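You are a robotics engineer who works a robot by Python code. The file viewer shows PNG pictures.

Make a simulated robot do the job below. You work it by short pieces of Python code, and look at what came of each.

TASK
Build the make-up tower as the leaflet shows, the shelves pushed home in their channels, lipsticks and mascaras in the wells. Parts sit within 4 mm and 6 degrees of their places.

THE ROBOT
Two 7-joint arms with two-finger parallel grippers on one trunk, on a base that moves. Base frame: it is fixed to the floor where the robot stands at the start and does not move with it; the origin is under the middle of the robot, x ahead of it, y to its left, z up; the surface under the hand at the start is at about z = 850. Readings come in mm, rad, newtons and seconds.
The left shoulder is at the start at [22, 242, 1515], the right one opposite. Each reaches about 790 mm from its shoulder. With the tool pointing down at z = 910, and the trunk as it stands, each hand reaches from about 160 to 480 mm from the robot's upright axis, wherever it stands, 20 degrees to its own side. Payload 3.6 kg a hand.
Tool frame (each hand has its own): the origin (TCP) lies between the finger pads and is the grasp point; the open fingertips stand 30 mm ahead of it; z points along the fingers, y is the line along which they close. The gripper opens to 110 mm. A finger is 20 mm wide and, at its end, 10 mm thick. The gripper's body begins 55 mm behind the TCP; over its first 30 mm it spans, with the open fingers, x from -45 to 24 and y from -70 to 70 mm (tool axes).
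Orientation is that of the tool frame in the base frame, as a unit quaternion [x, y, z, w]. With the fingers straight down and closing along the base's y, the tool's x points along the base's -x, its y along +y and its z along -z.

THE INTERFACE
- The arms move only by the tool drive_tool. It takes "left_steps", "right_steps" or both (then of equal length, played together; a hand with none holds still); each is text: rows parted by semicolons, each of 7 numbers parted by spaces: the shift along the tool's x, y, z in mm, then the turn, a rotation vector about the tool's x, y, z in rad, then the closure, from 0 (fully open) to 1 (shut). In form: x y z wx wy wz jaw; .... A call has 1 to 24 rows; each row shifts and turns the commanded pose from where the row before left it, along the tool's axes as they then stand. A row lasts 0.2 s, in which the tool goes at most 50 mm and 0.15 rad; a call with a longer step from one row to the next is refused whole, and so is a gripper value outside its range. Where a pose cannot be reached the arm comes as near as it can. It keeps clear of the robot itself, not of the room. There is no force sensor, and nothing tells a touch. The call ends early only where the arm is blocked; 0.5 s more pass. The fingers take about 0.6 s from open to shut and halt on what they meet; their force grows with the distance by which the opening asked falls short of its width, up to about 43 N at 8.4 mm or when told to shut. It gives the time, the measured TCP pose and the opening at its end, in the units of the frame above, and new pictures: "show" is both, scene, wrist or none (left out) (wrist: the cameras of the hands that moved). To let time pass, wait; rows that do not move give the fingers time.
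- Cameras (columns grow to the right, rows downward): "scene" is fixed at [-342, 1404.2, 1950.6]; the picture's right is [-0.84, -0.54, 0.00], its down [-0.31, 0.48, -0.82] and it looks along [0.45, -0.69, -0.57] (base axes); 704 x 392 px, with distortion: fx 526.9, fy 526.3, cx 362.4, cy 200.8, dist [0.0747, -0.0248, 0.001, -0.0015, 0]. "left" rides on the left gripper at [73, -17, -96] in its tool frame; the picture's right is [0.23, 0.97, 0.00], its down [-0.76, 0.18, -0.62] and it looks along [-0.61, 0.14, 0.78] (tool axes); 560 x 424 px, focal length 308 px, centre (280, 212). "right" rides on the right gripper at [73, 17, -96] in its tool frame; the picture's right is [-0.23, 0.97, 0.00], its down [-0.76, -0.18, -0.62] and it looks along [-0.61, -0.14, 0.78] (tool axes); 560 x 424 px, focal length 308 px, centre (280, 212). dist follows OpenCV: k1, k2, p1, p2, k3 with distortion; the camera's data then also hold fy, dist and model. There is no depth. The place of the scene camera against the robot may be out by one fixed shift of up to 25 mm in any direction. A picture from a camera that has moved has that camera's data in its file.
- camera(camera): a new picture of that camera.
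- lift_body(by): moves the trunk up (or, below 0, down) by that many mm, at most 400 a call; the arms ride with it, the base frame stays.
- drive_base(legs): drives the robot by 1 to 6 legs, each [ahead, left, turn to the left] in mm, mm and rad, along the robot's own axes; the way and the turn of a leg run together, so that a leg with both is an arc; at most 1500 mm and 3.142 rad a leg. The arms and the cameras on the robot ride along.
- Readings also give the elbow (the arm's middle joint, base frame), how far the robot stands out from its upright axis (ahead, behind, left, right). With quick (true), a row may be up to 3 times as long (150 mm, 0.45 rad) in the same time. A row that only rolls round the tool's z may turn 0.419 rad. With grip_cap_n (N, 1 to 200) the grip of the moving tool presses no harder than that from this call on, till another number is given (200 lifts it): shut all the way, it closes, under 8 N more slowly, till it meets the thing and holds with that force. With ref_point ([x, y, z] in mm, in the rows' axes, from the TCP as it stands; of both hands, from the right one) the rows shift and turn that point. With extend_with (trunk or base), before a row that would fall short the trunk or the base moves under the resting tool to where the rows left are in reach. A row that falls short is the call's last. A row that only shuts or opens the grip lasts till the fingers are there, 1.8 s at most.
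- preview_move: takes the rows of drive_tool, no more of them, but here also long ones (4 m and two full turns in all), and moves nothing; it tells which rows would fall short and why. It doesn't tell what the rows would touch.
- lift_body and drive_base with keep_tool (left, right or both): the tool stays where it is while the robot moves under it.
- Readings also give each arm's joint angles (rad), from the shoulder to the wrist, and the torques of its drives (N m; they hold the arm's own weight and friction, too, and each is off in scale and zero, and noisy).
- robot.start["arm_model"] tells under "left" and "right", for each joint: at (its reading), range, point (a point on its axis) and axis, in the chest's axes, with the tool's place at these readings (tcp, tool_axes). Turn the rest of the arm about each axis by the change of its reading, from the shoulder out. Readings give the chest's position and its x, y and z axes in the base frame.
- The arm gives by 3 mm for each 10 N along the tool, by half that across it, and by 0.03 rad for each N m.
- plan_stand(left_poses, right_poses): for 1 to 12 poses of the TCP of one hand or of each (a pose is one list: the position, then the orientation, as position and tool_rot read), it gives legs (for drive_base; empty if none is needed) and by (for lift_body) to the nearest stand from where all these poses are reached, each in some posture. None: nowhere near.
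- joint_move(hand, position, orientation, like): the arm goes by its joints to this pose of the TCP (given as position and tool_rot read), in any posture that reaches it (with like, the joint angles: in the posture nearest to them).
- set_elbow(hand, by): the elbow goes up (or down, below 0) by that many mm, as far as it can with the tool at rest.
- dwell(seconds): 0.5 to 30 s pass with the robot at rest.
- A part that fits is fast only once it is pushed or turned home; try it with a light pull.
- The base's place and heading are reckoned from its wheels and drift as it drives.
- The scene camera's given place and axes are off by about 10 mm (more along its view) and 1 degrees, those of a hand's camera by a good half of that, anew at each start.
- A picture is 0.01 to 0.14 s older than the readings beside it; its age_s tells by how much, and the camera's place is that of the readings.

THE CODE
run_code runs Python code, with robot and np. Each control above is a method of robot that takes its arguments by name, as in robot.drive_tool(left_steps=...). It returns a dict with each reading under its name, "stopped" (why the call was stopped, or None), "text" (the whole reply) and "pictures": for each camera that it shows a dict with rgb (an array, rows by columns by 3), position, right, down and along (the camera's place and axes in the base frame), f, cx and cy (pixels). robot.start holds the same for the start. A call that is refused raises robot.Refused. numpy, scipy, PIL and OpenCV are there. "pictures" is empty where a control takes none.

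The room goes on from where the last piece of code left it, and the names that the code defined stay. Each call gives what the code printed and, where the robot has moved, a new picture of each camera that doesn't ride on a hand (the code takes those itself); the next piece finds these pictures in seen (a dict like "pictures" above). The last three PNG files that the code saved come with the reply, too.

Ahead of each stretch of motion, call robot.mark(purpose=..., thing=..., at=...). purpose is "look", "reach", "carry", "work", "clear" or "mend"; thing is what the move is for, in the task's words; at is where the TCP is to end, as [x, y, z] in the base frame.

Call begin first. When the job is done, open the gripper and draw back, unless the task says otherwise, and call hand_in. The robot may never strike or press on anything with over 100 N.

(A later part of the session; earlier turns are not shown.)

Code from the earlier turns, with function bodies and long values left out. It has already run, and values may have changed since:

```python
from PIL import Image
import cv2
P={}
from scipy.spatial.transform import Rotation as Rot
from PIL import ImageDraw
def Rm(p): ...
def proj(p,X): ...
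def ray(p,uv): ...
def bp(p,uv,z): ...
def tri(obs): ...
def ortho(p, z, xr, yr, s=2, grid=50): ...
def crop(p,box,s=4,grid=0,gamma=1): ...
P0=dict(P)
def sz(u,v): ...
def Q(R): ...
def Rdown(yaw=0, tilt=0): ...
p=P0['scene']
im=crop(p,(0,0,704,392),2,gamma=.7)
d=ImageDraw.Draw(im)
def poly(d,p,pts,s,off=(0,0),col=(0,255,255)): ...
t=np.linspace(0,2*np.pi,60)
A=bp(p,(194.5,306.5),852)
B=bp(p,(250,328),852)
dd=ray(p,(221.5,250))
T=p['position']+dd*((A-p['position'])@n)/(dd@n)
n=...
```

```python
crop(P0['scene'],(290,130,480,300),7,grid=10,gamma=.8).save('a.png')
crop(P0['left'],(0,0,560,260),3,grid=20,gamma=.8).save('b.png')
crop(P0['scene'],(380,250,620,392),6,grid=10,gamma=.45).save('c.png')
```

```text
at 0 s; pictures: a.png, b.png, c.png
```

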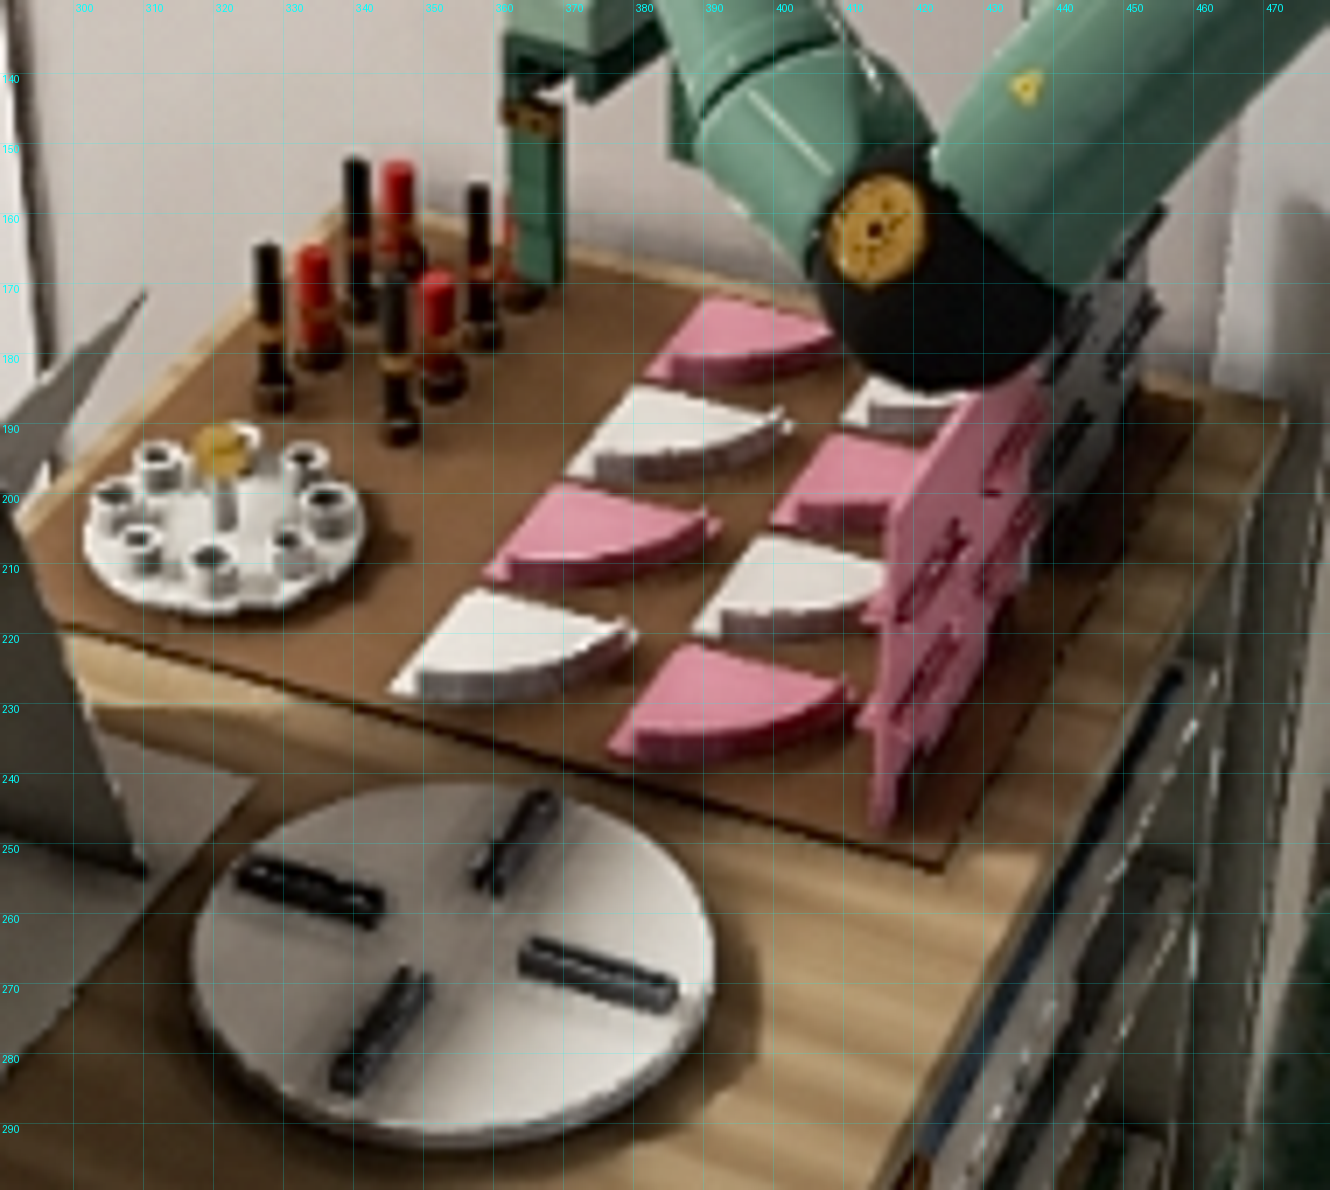

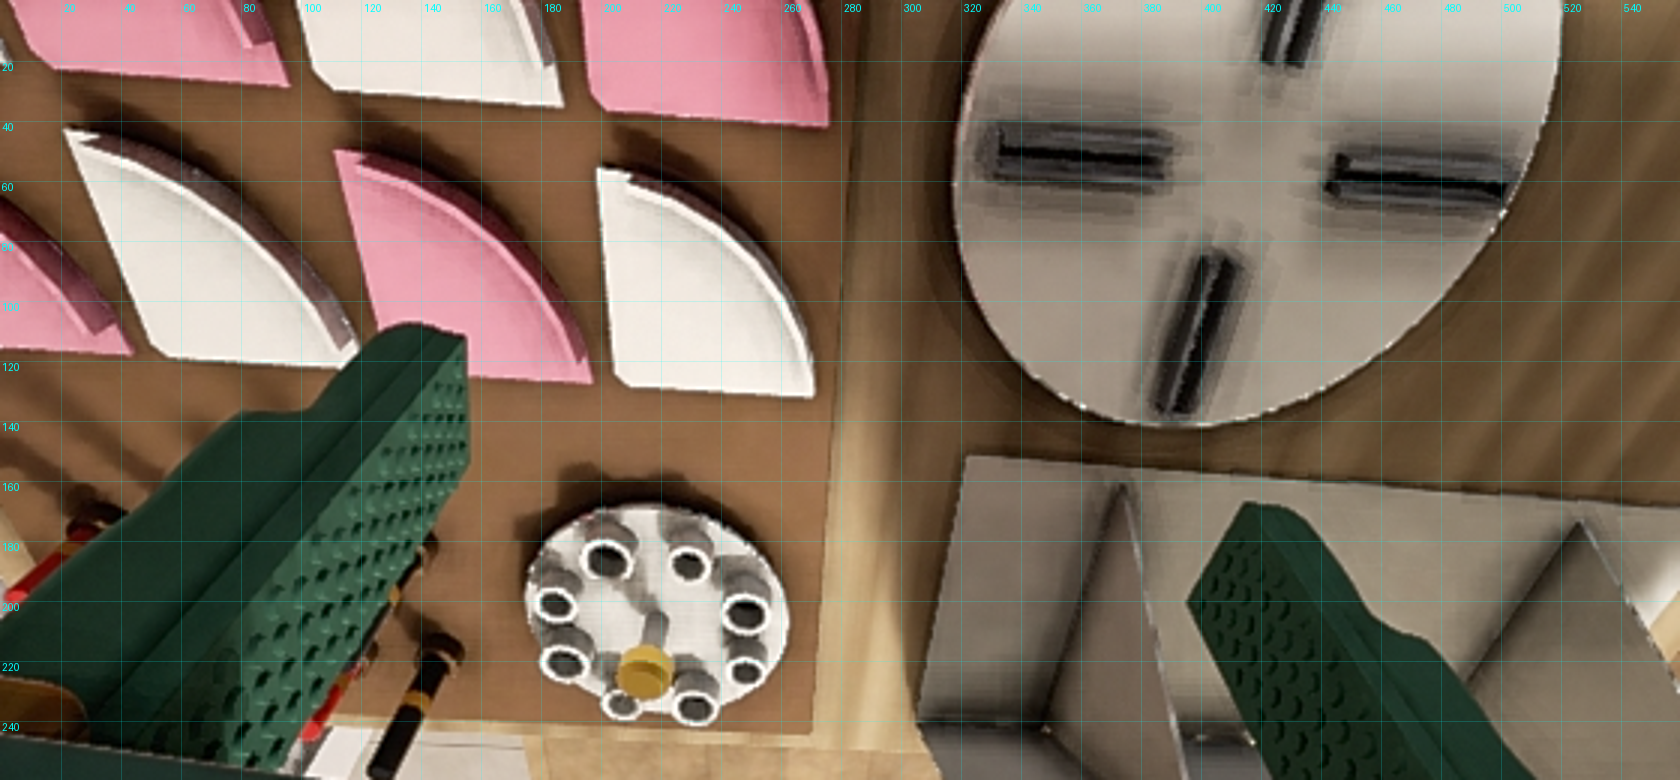

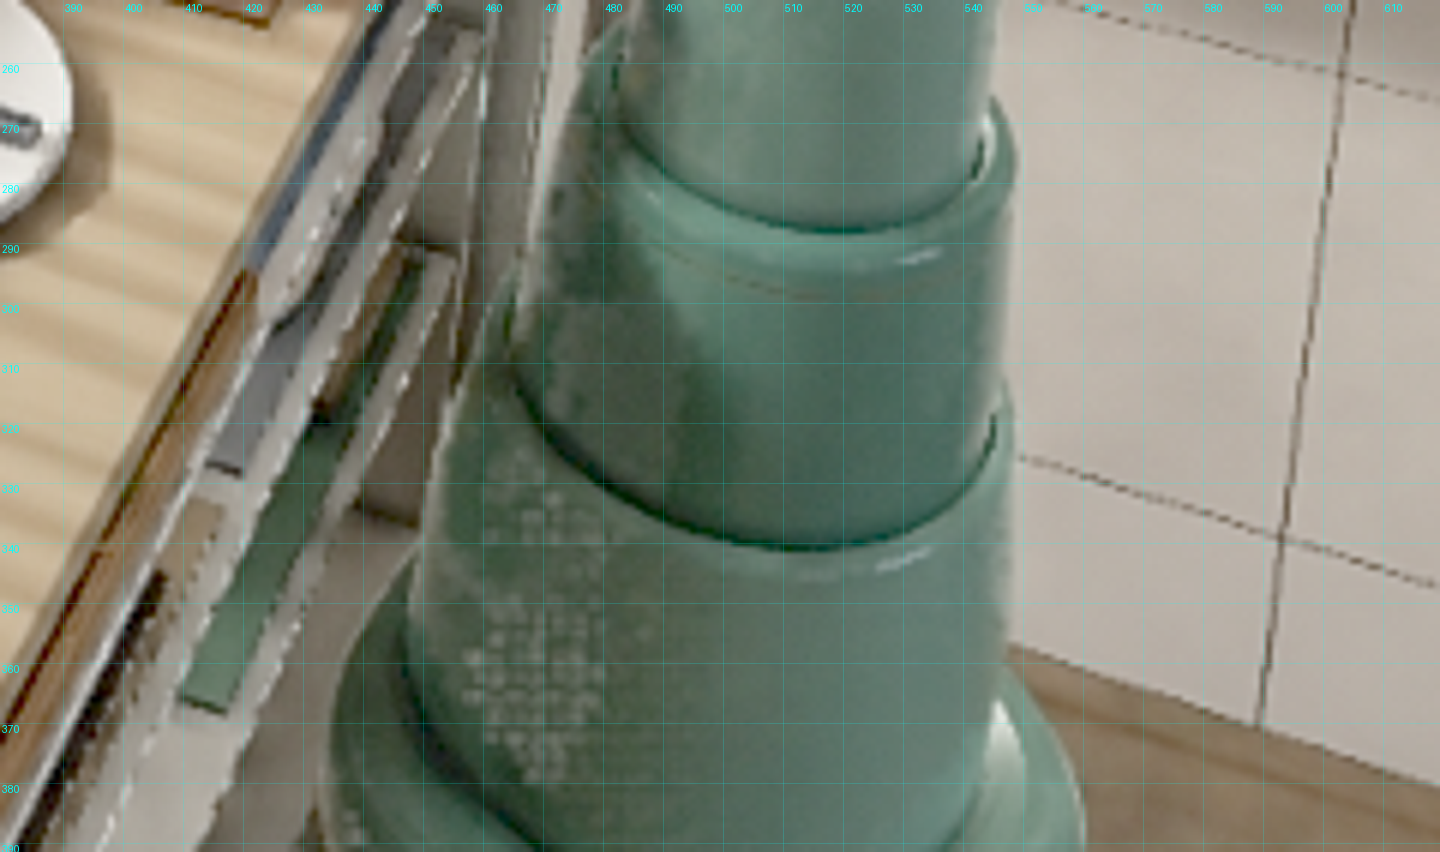

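```python
from scipy.optimize import least_squares
from scipy.spatial.transform import Slerp
TH=np.radians(8.6)
RT=Rot.from_euler('z',TH).as_matrix()   # table axes (u,v,z) -> base
def T2B(p): return RT@np.array(p,float)
def B2T(p): return np.array(p,float)@RT
AM=robot.start['arm_model']
def fk(h,q):
    m=AM[h]; R=np.eye(3); t=np.zeros(3); pts=[]
    for i in range(7):
        a=np.array(m['axis'][i]); a=a/np.linalg.norm(a); c=np.array(m['point'][i])
        pts.append(R@c+t)
        Ri=Rot.from_rotvec(a*(q[i]-m['at'][i])).as_matrix()
        t=R@(c-Ri@c)+t; R=R@Ri
    return R@np.array(m['tcp'])+t, R@np.array(m['tool_axes']).T, np.array(pts)
rng=np.random.default_rng(0)
def ik(h,pos,R,stand,q0=None,n=1,marg=.05):
    # pos,R in table frame; stand=(u,v,heading deg,chest z)
    Rc=Rot.from_euler('z',stand[2],degrees=True).as_matrix(); c=np.array([stand[0],stand[1],stand[3]])
    p=Rc.T@(np.array(pos)-c); Rt=Rc.T@R
    lo,hi=np.array(AM[h]['range']).T; lo=lo+marg; hi=hi-marg
    out=[]
    for k in range(n):
        qs=np.clip(np.array(AM[h]['at'] if q0 is None else q0),lo+1e-3,hi-1e-3) if k==0 else rng.uniform(lo,hi)
        def f(q):
            a,b,_=fk(h,q); return np.r_[a-p,200*Rot.from_matrix(b@Rt.T).as_rotvec(),.3*(q-qs)]
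        s=least_squares(f,qs,bounds=(lo,hi),max_nfev=60)
        pts=fk(h,s.x)[2]@Rc.T+c
        out.append((np.linalg.norm(s.fun[:6]),s.x,pts))
    return out
CAM={'left':dict(p=np.array([73,-17,-96.])),'right':dict(p=np.array([73,17,-96.]))}
S=robot.start
for h in CAM:
    Rt=Rot.from_quat(S[h+'_tool_rot']).as_matrix(); p=P0[h]
    CAM[h]['p']=Rt.T@(p['position']-np.array(S[h+'_position'])); CAM[h]['R']=Rm(p)@Rt
    print(CAM[h])
def vcam(h,pos,R):
    M=CAM[h]['R']@R.T
    return dict(position=np.array(pos)+R@CAM[h]['p'],right=M[0],down=M[1],along=M[2],f=307.5,cx=280.,cy=212.)
board=np.array([[748,266,852],[748,686,852],[608,686,1108],[608,266,1108]])
for pos,yaw,tilt in [((735,450,1200),180,0),((735,450,1200),170,0),((735,450,1200),193,0),((750,450,1220),190,0),((750,440,1200),190,-5),((760,440,1190),185,0)]:
    R=Rdown(yaw,tilt); c=vcam('left',pos,R)
    e,q,pts=ik('left',pos,R,(-10,200,-50,1515))[0]
    print(pos,yaw,tilt,proj(c,board).round().tolist(),round(e,1),q.round(2),pts[3].round())
```

```text
{'p': array([ 73.4, -15.6, -96.5]), 'R': array([[ 0.2271,  0.9738, -0.0013],
       [-0.762 ,  0.1769, -0.6229],
       [-0.6065,  0.1425,  0.7823]])}
{'p': array([ 72.08945601,  18.4       , -94.65601054]), 'R': array([[-2.26801946e-01,  9.73900000e-01,  7.46398054e-04],
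       [-7.60251078e-01, -1.76600000e-01, -6.25221751e-01],
       [-6.08762184e-01, -1.42300000e-01,  7.80484038e-01]])}
(735, 450, 1200) 180 0 [[414.0, 66.0], [81.0, -23.0], [-57.0, 207.0], [434.0, 285.0]] 0.0 [ 0.32  1.06  0.29  0.84  1.47 -2.04 -2.35] [ 446.  462. 1386.]
(735, 450, 1200) 170 0 [[423.0, 39.0], [87.0, 18.0], [-4.0, 248.0], [473.0, 265.0]] 0.0 [ 0.3   1.1   0.21  0.84  1.53 -1.99 -2.52] [ 446.  468. 1393.]
(735, 450, 1200) 193 0 [[399.0, 97.0], [81.0, -82.0], [-134.0, 134.0], [385.0, 303.0]] 0.0 [ 0.29  1.13  0.14  0.84  1.59 -1.95 -2.12] [ 447.  473. 1399.]
(750, 450, 1220) 190 0 [[392.0, 96.0], [89.0, -50.0], [-82.0, 157.0], [382.0, 292.0]] 0.0 [ 0.49  1.15  0.02  0.71  1.57 -1.97 -2.22] [ 461.  458. 1416.]
(750, 440, 1200) 190 -5 [[382.0, 119.0], [76.0, -22.0], [-132.0, 182.0], [380.0, 323.0]] 0.0 [ 0.29  1.11  0.14  0.87  1.5  -1.85 -2.18] [ 446.  470. 1395.]
(760, 440, 1190) 185 0 [[395.0, 96.0], [67.0, -22.0], [-101.0, 213.0], [395.0, 314.0]] 0.0 [ 0.71  1.1  -0.23  0.48  1.5  -1.79 -2.46] [ 474.  427. 1421.]
at 0 s; pictures: none, as the robot has not moved
```

```python
for st in [(-10,200,-50,1515),(-10,250,-55,1515)]:
  for pos,yaw,tilt in [((735,490,1230),167,0),((740,500,1250),167,0),((720,490,1220),167,5),((750,490,1240),167,-3),((760,490,1230),167,-6)]:
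    R=Rdown(yaw,tilt); c=vcam('left',pos,R)
    e,q,pts=ik('left',pos,R,st)[0]
    print(pos,yaw,tilt,proj(c,board).round().tolist(),round(e,1),q.round(2),pts[3].round())
```

```text
(735, 490, 1230) 167 0 [[446.0, 27.0], [131.0, 26.0], [74.0, 235.0], [510.0, 235.0]] 0.0 [ 0.28  1.13  0.36  0.8   1.51 -2.09 -2.62] [ 446.  478. 1404.]
(740, 500, 1250) 167 0 [[446.0, 29.0], [145.0, 28.0], [96.0, 225.0], [506.0, 225.0]] 0.0 [ 0.37  1.15  0.37  0.75  1.49 -2.15 -2.64] [ 453.  474. 1416.]
(720, 490, 1220) 167 5 [[472.0, -15.0], [123.0, -17.0], [67.0, 212.0], [528.0, 219.0]] 0.0 [ 0.27  1.16  0.24  0.78  1.64 -2.12 -2.57] [ 447.  482. 1410.]
(750, 490, 1240) 167 -3 [[431.0, 54.0], [137.0, 54.0], [82.0, 250.0], [495.0, 247.0]] 0.0 [ 0.35  1.16  0.3   0.75  1.49 -2.01 -2.68] [ 452.  476. 1415.]
(760, 490, 1230) 167 -6 [[425.0, 77.0], [136.0, 78.0], [76.0, 276.0], [496.0, 269.0]] 0.0 [ 0.35  1.16  0.26  0.72  1.47 -1.88 -2.76] [ 452.  475. 1414.]
(735, 490, 1230) 167 0 [[446.0, 27.0], [131.0, 26.0], [74.0, 235.0], [510.0, 235.0]] 0.0 [ 0.05  1.08  0.62  0.98  1.56 -2.21 -2.45] [ 448.  510. 1384.]
(740, 500, 1250) 167 0 [[446.0, 29.0], [145.0, 28.0], [96.0, 225.0], [506.0, 225.0]] 0.0 [ 0.09  1.11  0.63  0.95  1.57 -2.26 -2.45] [ 454.  509. 1395.]
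(720, 490, 1220) 167 5 [[472.0, -15.0], [123.0, -17.0], [67.0, 212.0], [528.0, 219.0]] 0.0 [ 0.08  1.06  0.6   0.96  1.6  -2.32 -2.38] [ 449.  504. 1379.]
(750, 490, 1240) 167 -3 [[431.0, 54.0], [137.0, 54.0], [82.0, 250.0], [495.0, 247.0]] 0.0 [ 0.07  1.12  0.58  0.95  1.54 -2.11 -2.51] [ 453.  511. 1395.]
(760, 490, 1230) 167 -6 [[425.0, 77.0], [136.0, 78.0], [76.0, 276.0], [496.0, 269.0]] 0.0 [ 0.04  1.13  0.54  0.92  1.52 -1.96 -2.58] [ 453.  514. 1398.]
at 0 s; pictures: none, as the robot has not moved
```

```python
last=robot.start
LOG=[]
def upd(r):
    global last
    last=r; return r
def pose(h,r=None):
    r=r or last
    return B2T(r[h+'_position']), RT.T@Rot.from_quat(r[h+'_tool_rot']).as_matrix()
def toT(p):
    q=dict(p)
    for k in ['position','right','down','along']: q[k]=B2T(p[k])
    return q
def stand(r=None):
    r=r or last; x,y,hd=r['robot x, y, heading']; a=B2T([x,y,0])
    return (a[0],a[1],np.degrees(hd-TH),r['chest position'][2])
JAW={'left':0.,'right':0.}
def jaw_of(mm): return float(np.clip(1-mm/110,0,1))
def plan(start,wps,v=45,w=.14,blend=30,ease=True):
    # start=(p,R,jaw); wps=[(p,R,jaw[,speed])]; returns list of poses
    P=[np.array(start[0],float)]; Rs=[start[1]]; J=[start[2]]; V=[]
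    for wp in wps:
        P.append(P[-1] if wp[0] is None else np.array(wp[0],float)); Rs.append(Rs[-1] if wp[1] is None else wp[1]); J.append(J[-1] if wp[2] is None else wp[2]); V.append(wp[3] if len(wp)>3 else v)
    n=len(P)-1; sl=Slerp(np.arange(n+1),Rot.from_matrix(np.array(Rs)))
    L=[np.linalg.norm(P[i+1]-P[i]) for i in range(n)]
    def lin(s):
        i=min(int(s),n-1); return P[i]+(s-i)*(P[i+1]-P[i])
    ss=np.linspace(0,n,200*n+1); pts=np.array([lin(s) for s in ss])
    for i in range(1,n):
        b=min(blend,.45*L[i-1],.45*L[i])
        if b<1: continue
        s0=i-b/L[i-1]; s1=i+b/L[i]; A,Bq,C=lin(s0),P[i],lin(s1)
        for k in np.where((ss>s0)&(ss<s1))[0]:
            s=ss[k]; t=.5*(s-s0)/(i-s0) if s<i else .5+.5*(s-i)/(s1-i)
            pts[k]=(1-t)**2*A+2*t*(1-t)*Bq+t*t*C
    rs=sl(ss); dv=np.linalg.norm(np.diff(pts,axis=0),axis=1); da=(rs[:-1].inv()*rs[1:]).magnitude()
    vv=np.array([V[min(int(s),n-1)] for s in ss[:-1]])
    c=np.r_[0,np.cumsum(np.maximum(np.maximum(dv/vv,da/w),1e-6))]
    N=max(1,int(np.ceil(c[-1]+(1 if ease and c[-1]>1.5 else 0))))
    wt=np.ones(N)
    if ease and N>2: wt[0]=wt[-1]=.5
    tt=np.cumsum(wt)/wt.sum()*c[-1]; s=np.clip(np.interp(tt,c,ss),0,n); s[-1]=n
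    return [(np.array([np.interp(x,ss,pts[:,k]) for k in range(3)]),sl(x).as_matrix(),float(np.interp(x,np.arange(n+1),J))) for x in s]
def rows_of(start,poses):
    p,R=start[0],start[1]; out=[]
    for q,S_,j in poses:
        out.append(np.r_[R.T@(q-p),Rot.from_matrix(R.T@S_).as_rotvec(),j]); p,R=q,S_
    return out
def txt(rows): return '; '.join(' '.join('%.4f'%x for x in r) for r in rows)
def status(r=None):
    r=r or last
    for h in ['left','right']:
        p,R=pose(h,r); print(h,p.round(1),'z',R[:,2].round(3),'y',R[:,1].round(3),'open',r[h+'_opening'],'q',np.round(r[h+'_joint angles'],2),'elbow',B2T(r[h+'_elbow']).round())
    print('stand',np.round(stand(r),1),'stopped',r['stopped'],'t',r['time_s'])
CMD={}
def cur(h):
    return (CMD[h][0],CMD[h][1],JAW[h]) if h in CMD else pose(h)+(JAW[h],)
def prev(h,wps,**k):
    st=cur(h); rows=rows_of(st,plan(st,wps,**k))
    if len(rows)>24:
        ps=plan(st,wps,**k); idx=np.linspace(0,len(ps)-1,24).round().astype(int); rows=rows_of(st,[ps[i] for i in idx])
    r=robot.preview_move(**{h+'_steps':txt(rows)}); print(len(rows),'rows:',r['text']); return r
def go(h,wps,show='wrist',cap=None,**k):
    st=cur(h); ps=plan(st,wps,**k); rows=rows_of(st,ps)
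    nch=int(np.ceil(len(rows)/24)); chunks=np.array_split(np.arange(len(rows)),nch)
    for ci,ch in enumerate(chunks):
        kw={h+'_steps':txt([rows[i] for i in ch])}
        if show and ci==nch-1: kw['show']=show
        if cap is not None: kw['grip_cap_n']=cap
        r=upd(robot.drive_tool(**kw)); JAW[h]=rows[ch[-1]][6]; CMD[h]=ps[ch[-1]][:2]
        if r['stopped']:
            print('STOPPED',r['stopped'],r['text']); CMD.pop(h); break
    return r
def snap(c,name=None):
    r=robot.camera(camera=c); p=toT(r['pictures'][c])
    if c!='scene': p['tool']=pose(c); p['open']=last[c+'_opening']
    if name: PIC[name]=p
    return p
PIC={k+'0':toT(v) for k,v in P0.items()}
for h in ['left','right']: PIC[h+'0']['tool']=pose(h)
def mark(purpose,thing,at): robot.mark(purpose=purpose,thing=thing,at=[round(float(x),1) for x in T2B(at)])
def leg_to(u,v,hd):
    s=stand(); th=np.radians(hd-s[2]); d=Rot.from_euler('z',-s[2],degrees=True).apply([u-s[0],v-s[1],0])[:2]
    M=np.eye(2) if abs(th)<1e-6 else np.array([[np.sin(th),-(1-np.cos(th))],[1-np.cos(th),np.sin(th)]])/th
    a=np.linalg.solve(M,d); return [float(a[0]),float(a[1]),float(th)]
mark('look','leaflet',(735,490,1230))
lg=leg_to(-12,200,-50); print(lg)
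r=upd(robot.drive_base(legs=[lg])); print(r['text']); status()
prev('left',[((735,490,1230),Rdown(167),0)])
```

```text
[-107.29843409841358, 172.97522238435948, -0.7245663103256524]
time_s: 6.5
left_position: [417.0, 128.4, 1186.2]
left_tool_rot: [0.329, 0.944, 0.0, 0.0]
left_opening: 110.0
left_joint angles: [0.428, 0.562, -0.471, 1.93, 1.841, -2.639, 1.738]
left_joint torques: [11.06, 4.04, 4.0, 4.57, 0.05, 0.02, -0.1]
left_elbow: [328.8, 383.9, 1279.3]
right_position: [165.5, -24.6, 1095.9]
right_tool_rot: [0.328, 0.945, 0.0, 0.0]
right_opening: 110.0
right_joint angles: [0.113, -0.028, -0.724, 1.845, 1.068, -2.536, 1.756]
right_joint torques: [7.83, -4.27, 0.07, 3.75, -0.04, 0.09, 0.14]
right_elbow: [-114.0, -46.6, 1210.4]
trunk travel left (down, up): [-629.0, 135.0]
robot x, y, heading: [-39.6, 171.7, -0.672]
stands out: [438.0, 315.0, 473.0, 305.0]
chest position: [-38.9, 170.6, 1515.7]
chest axes: [[0.7844, -0.6202, -0.0046], [0.6202, 0.7844, -0.0001], [0.0037, -0.0028, 1.0]]
stopped in leg 1: the robot was blocked (the scanner: something stands in the base's way); the commanded pose is now the measured one
left [ 431.5   64.6 1186.2] z [ 0.  0. -1.] y [0.732 0.682 0.   ] open 110.0 q [ 0.43  0.56 -0.47  1.93  1.84 -2.64  1.74] elbow [ 383.  330. 1279.]
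right [ 160.   -49.1 1095.9] z [ 0.  0. -1.] y [0.73  0.683 0.   ] open 110.0 q [ 0.11 -0.03 -0.72  1.84  1.07 -2.54  1.76] elbow [-120.  -29. 1210.]
stand [ -13.5  175.7  -47.1 1515.7] stopped stopped in leg 1: the robot was blocked (the scanner: something stands in the base's way); the commanded pose is now the measured one t 6.5
20 rows: every row is in reach
at 6 s; pictures: scene
```

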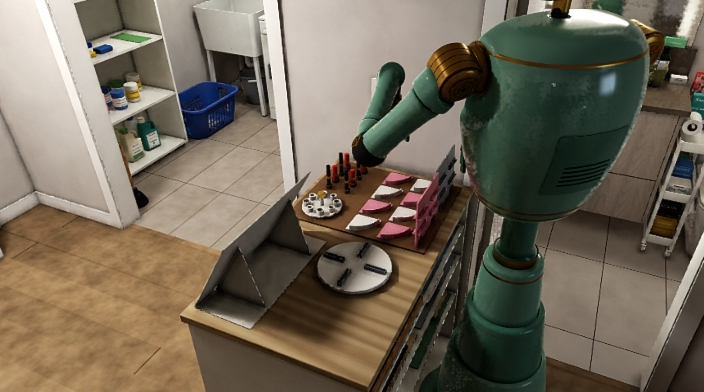

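```python
def show(p,name='a.png',s=2,rot=False,gamma=1):
    im=crop(p,(0,0,p['rgb'].shape[1],p['rgb'].shape[0]),s,gamma=gamma)
    (im.rotate(180) if rot else im).save(name)
show(snap('left','L1'),'a.png'); show(snap('right','R1'),'b.png',gamma=.6); p=snap('scene','S1'); crop(p,(330,130,640,392),4,gamma=.55).save('c.png')
```

```text
at 6 s; pictures: a.png, b.png, c.png
```

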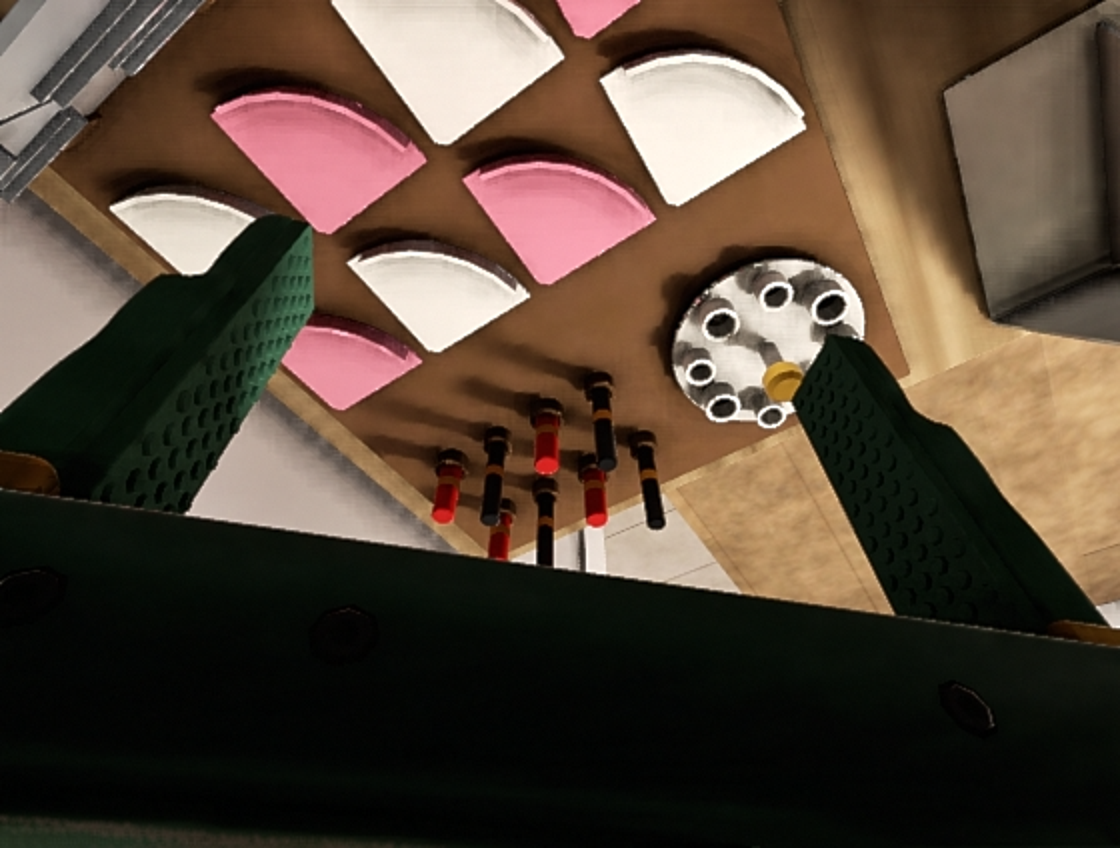

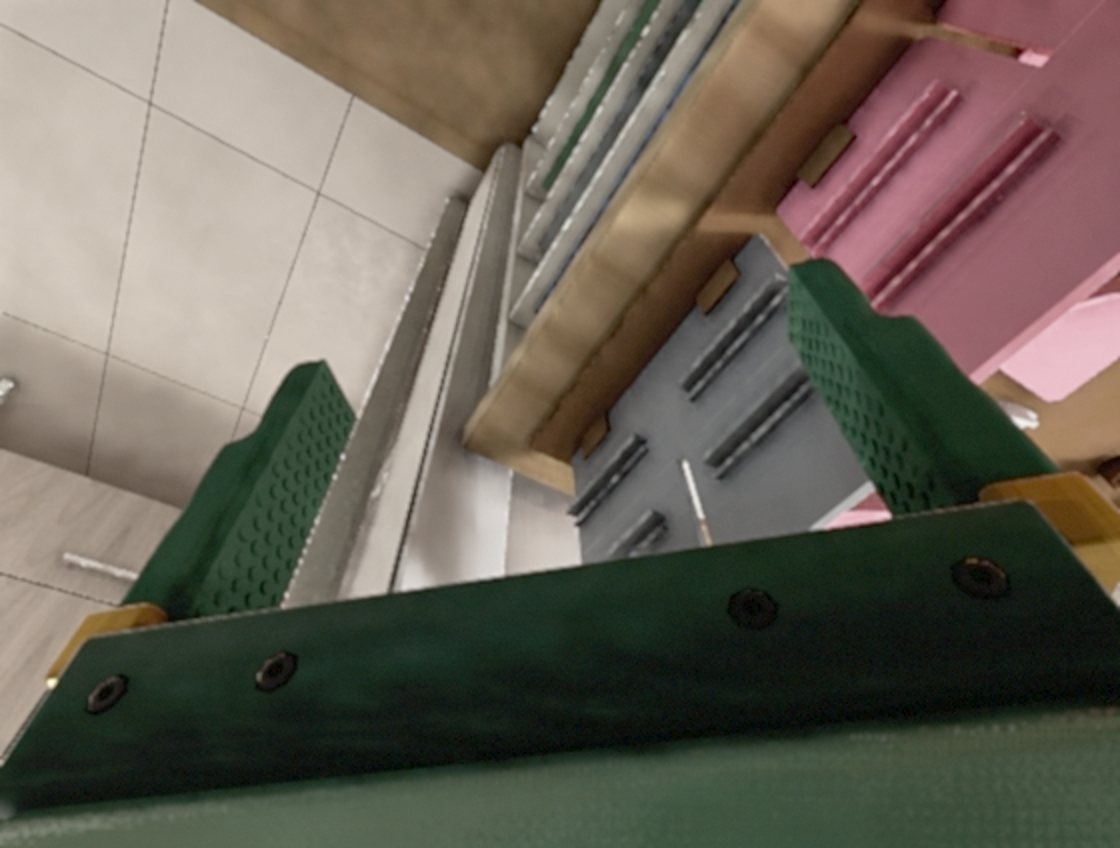

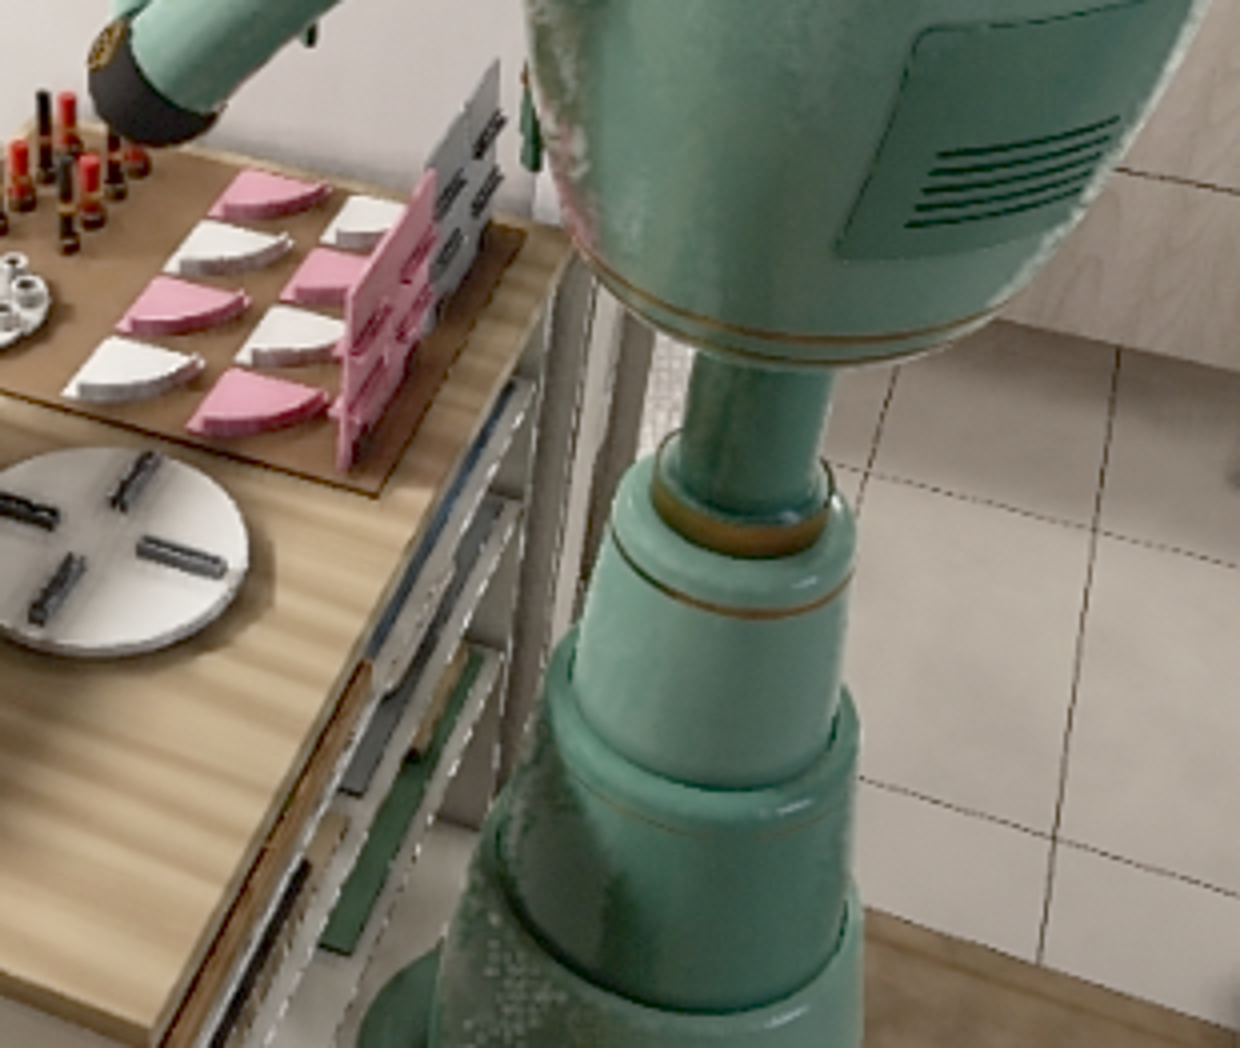

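```python
mark('look','leaflet',(735,490,1230))
r=go('left',[((735,490,1230),Rdown(167),0)],show=None); status()
p=snap('left','LF1'); show(p,'a.png',3,rot=True)
```

```text
left [ 734.8  491.7 1229.9] z [ 0.001 -0.004 -1.   ] y [-0.22  -0.975  0.004] open 110.0 q [ 0.58  1.09  0.28  0.62  1.3  -2.06 -2.78] elbow [ 448.  444. 1415.]
right [ 160.   -48.9 1095.9] z [ 0.  0. -1.] y [0.73  0.683 0.   ] open 110.0 q [ 0.12 -0.03 -0.72  1.84  1.07 -2.53  1.76] elbow [-119.  -28. 1210.]
stand [ -13.5  175.8  -47.1 1516. ] stopped None t 11.3
at 11 s; pictures: scene, a.png
```

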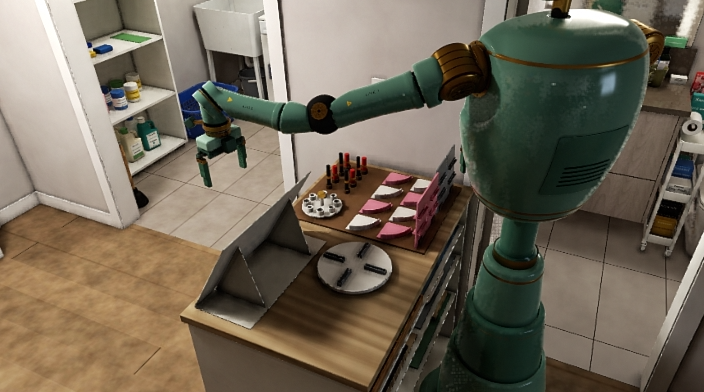

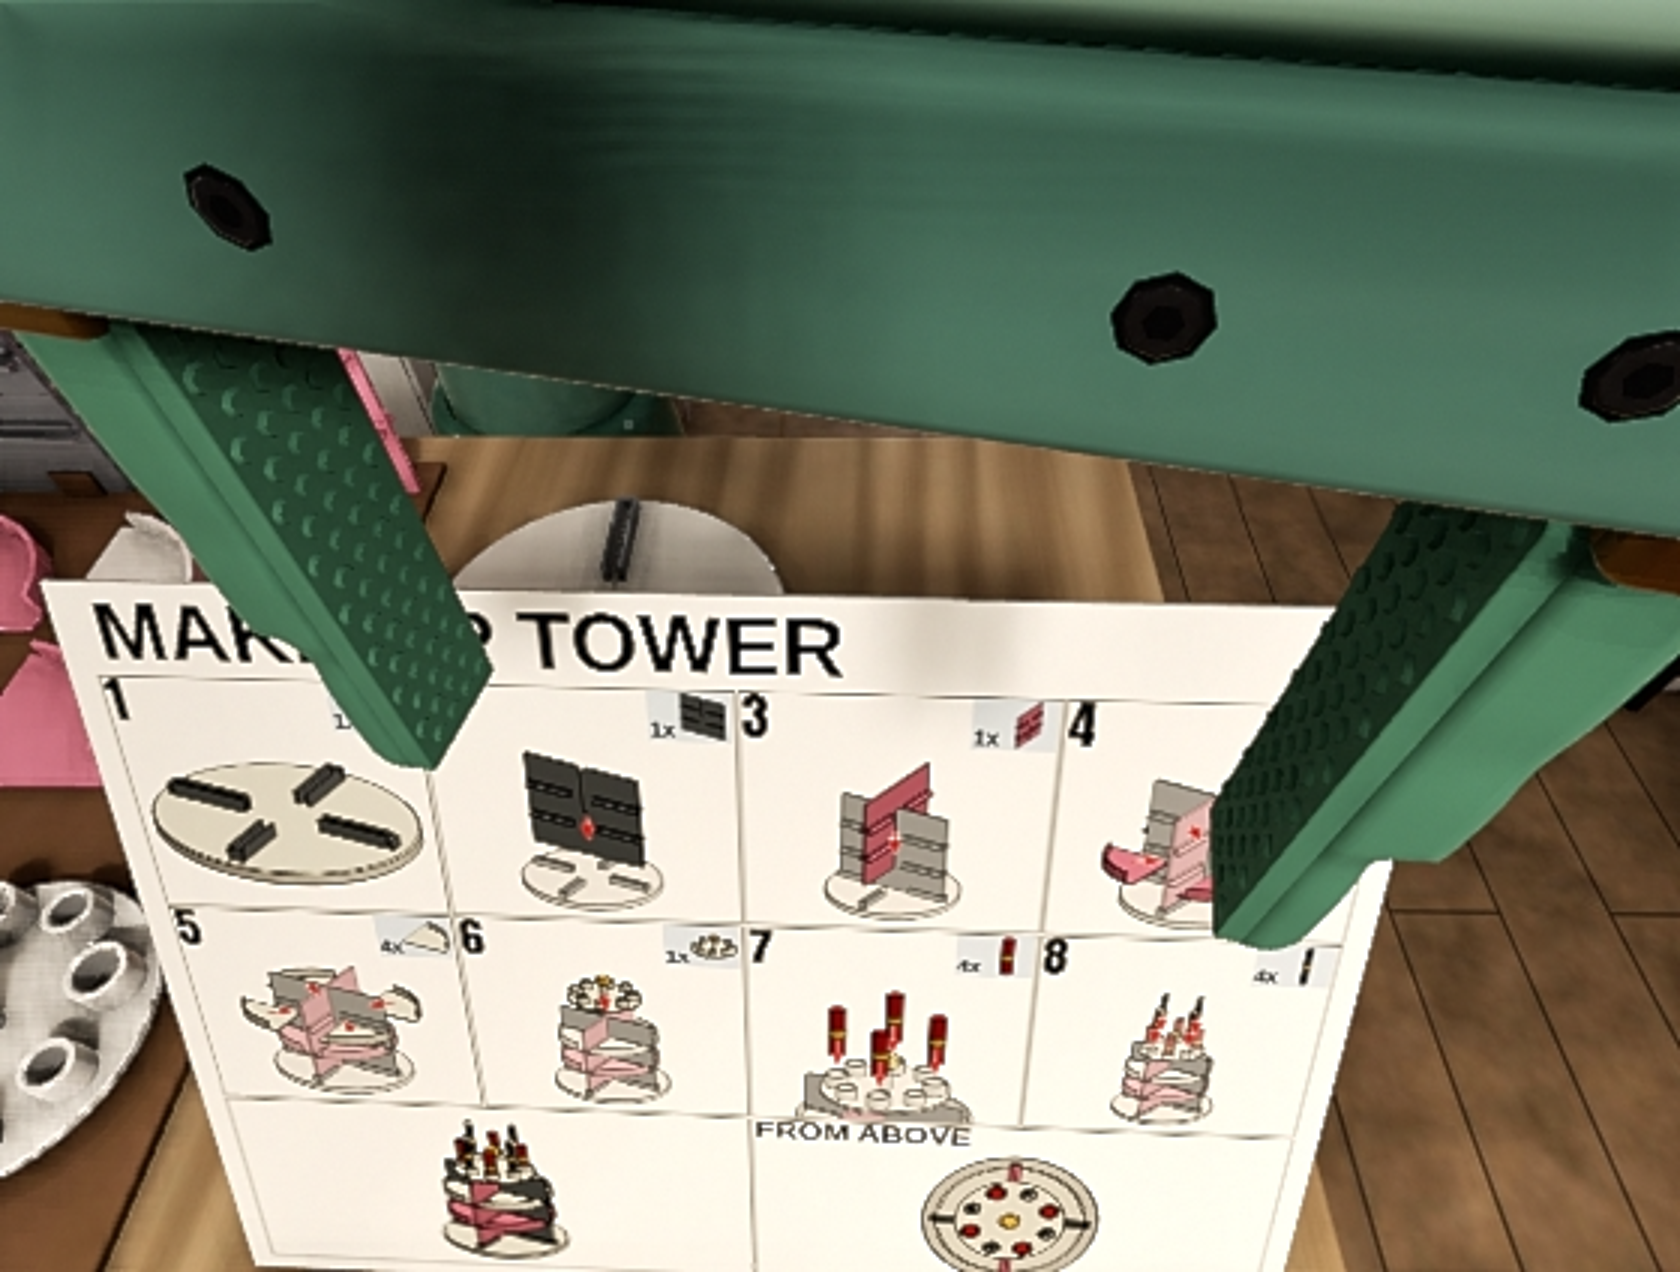

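```python
def snapavg(c,name=None,n=4):
    ps=[snap(c) for i in range(n)]; p=dict(ps[-1]); p['rgb']=np.mean([q['rgb'] for q in ps],0).round().astype(np.uint8)
    if name: PIC[name]=p
    return p
p=snapavg('left','LF1',6)
a=np.ascontiguousarray(p['rgb'][::-1,::-1])
src=np.float32([[99,677],[1062,701],[1292,1137],[229,1098]])/3-1/3
W=400
dst=np.float32([[0,0],[3*W,0],[4*W,2*W*.9],[0,2*W*.9]])+20
H=cv2.getPerspectiveTransform(src,dst.astype(np.float32))
w=cv2.warpPerspective(a,H,(4*W+40,int(3*W*.9)+40),flags=cv2.INTER_LANCZOS4)
Image.fromarray(w).save('a.png')
Image.fromarray(a).crop((295,375,380,424)).resize((85*14,49*20),Image.LANCZOS).save('b.png')
```

```text
at 11 s; pictures: a.png, b.png
```

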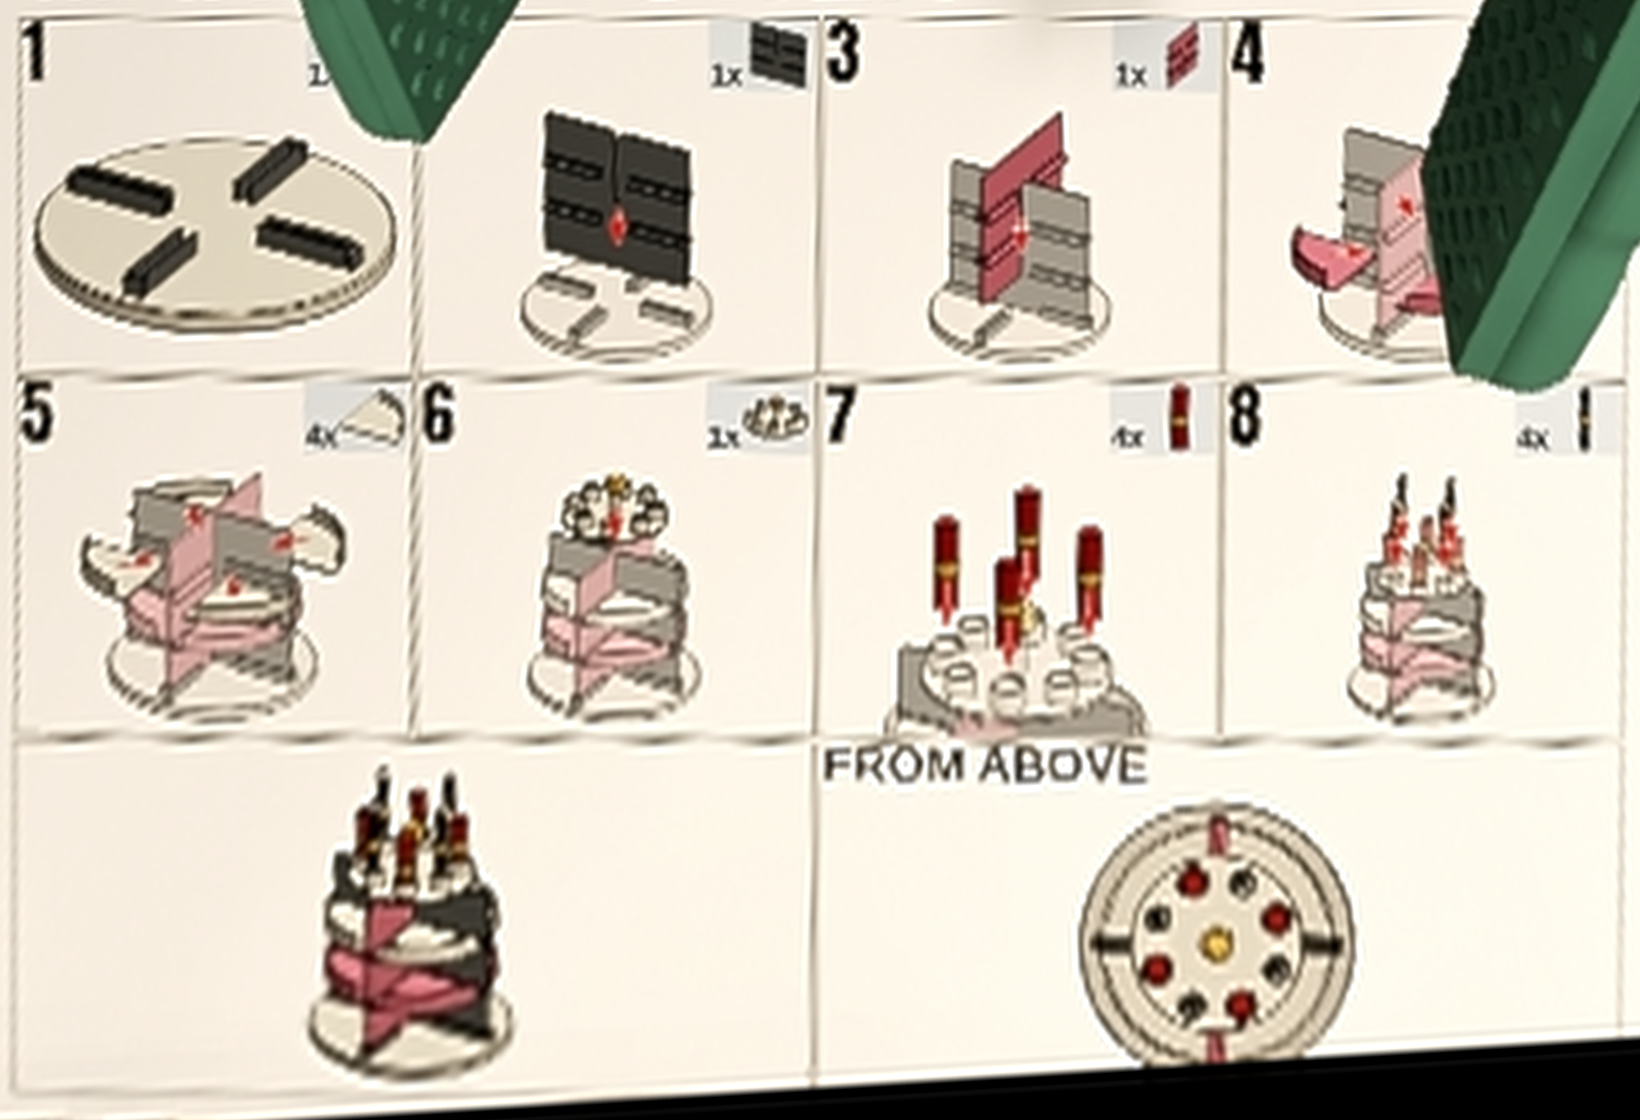

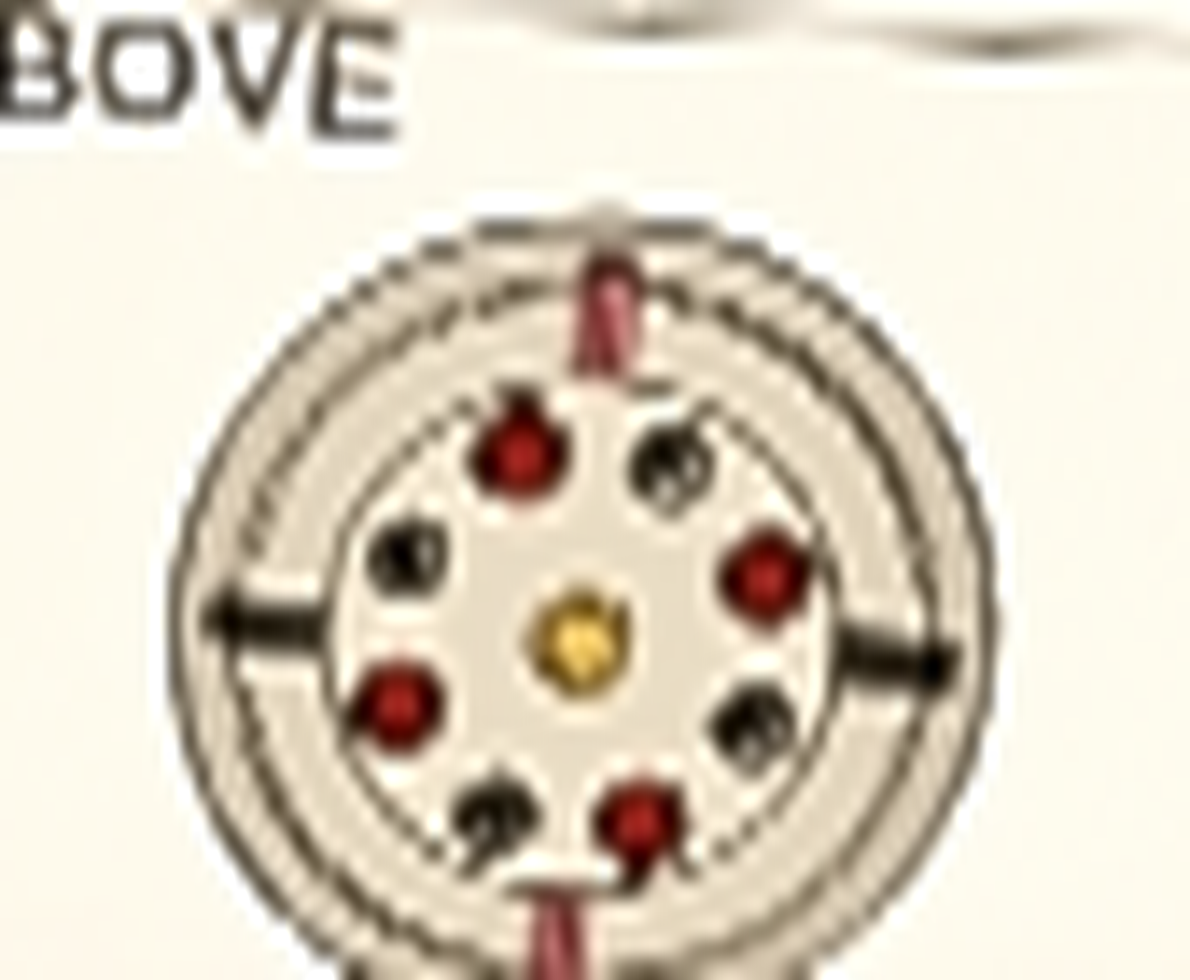

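```python
def bpl(p,uv,n,c):
    d=ray(p,uv); n=np.array(n,float); return p['position']+d*(c-p['position']@n)/(d@n)
ct=vcam('right',(0,0,0),np.eye(3))
for uv in [(42,320),(515,251),(0,388),(560,305)]: print('body',bpl(ct,uv,(1,0,0),24).round(1))
for h,uvs in [('left',[(155,111.5),(156,154),(396,200),(415,167.5)]),('right',[(163,180),(178,208),(395,133),(395,168)])]:
    ct=vcam(h,(0,0,0),np.eye(3)); print(h,[bpl(ct,uv,(0,0,1),30).round(1) for uv in uvs])
crop(PIC['L1'],(130,0,450,220),5,grid=10).save('a.png')
crop(PIC['R1'],(270,0,560,290),5,grid=10,gamma=.7).save('b.png')
crop(PIC['right0'],(70,0,560,260),3,grid=10,gamma=.6).save('c.png')
```

```text
body [ 24.  -47.4 -56.2]
body [ 24.   50.1 -56.2]
body [ 24.  -46.5 -70.4]
body [ 24.   50.2 -67.4]
left [array([ 15.7, -55.5,  30. ]), array([ -4.5, -55.4,  30. ]), array([-3.7, 63.3, 30. ]), array([15.9, 63.4, 30. ])]
right [array([  6.7, -54.5,  30. ]), array([-10.7, -54.8,  30. ]), array([ 6.1, 53.8, 30. ]), array([-11.7,  53.8,  30. ])]
at 11 s; pictures: a.png, b.png, c.png
```

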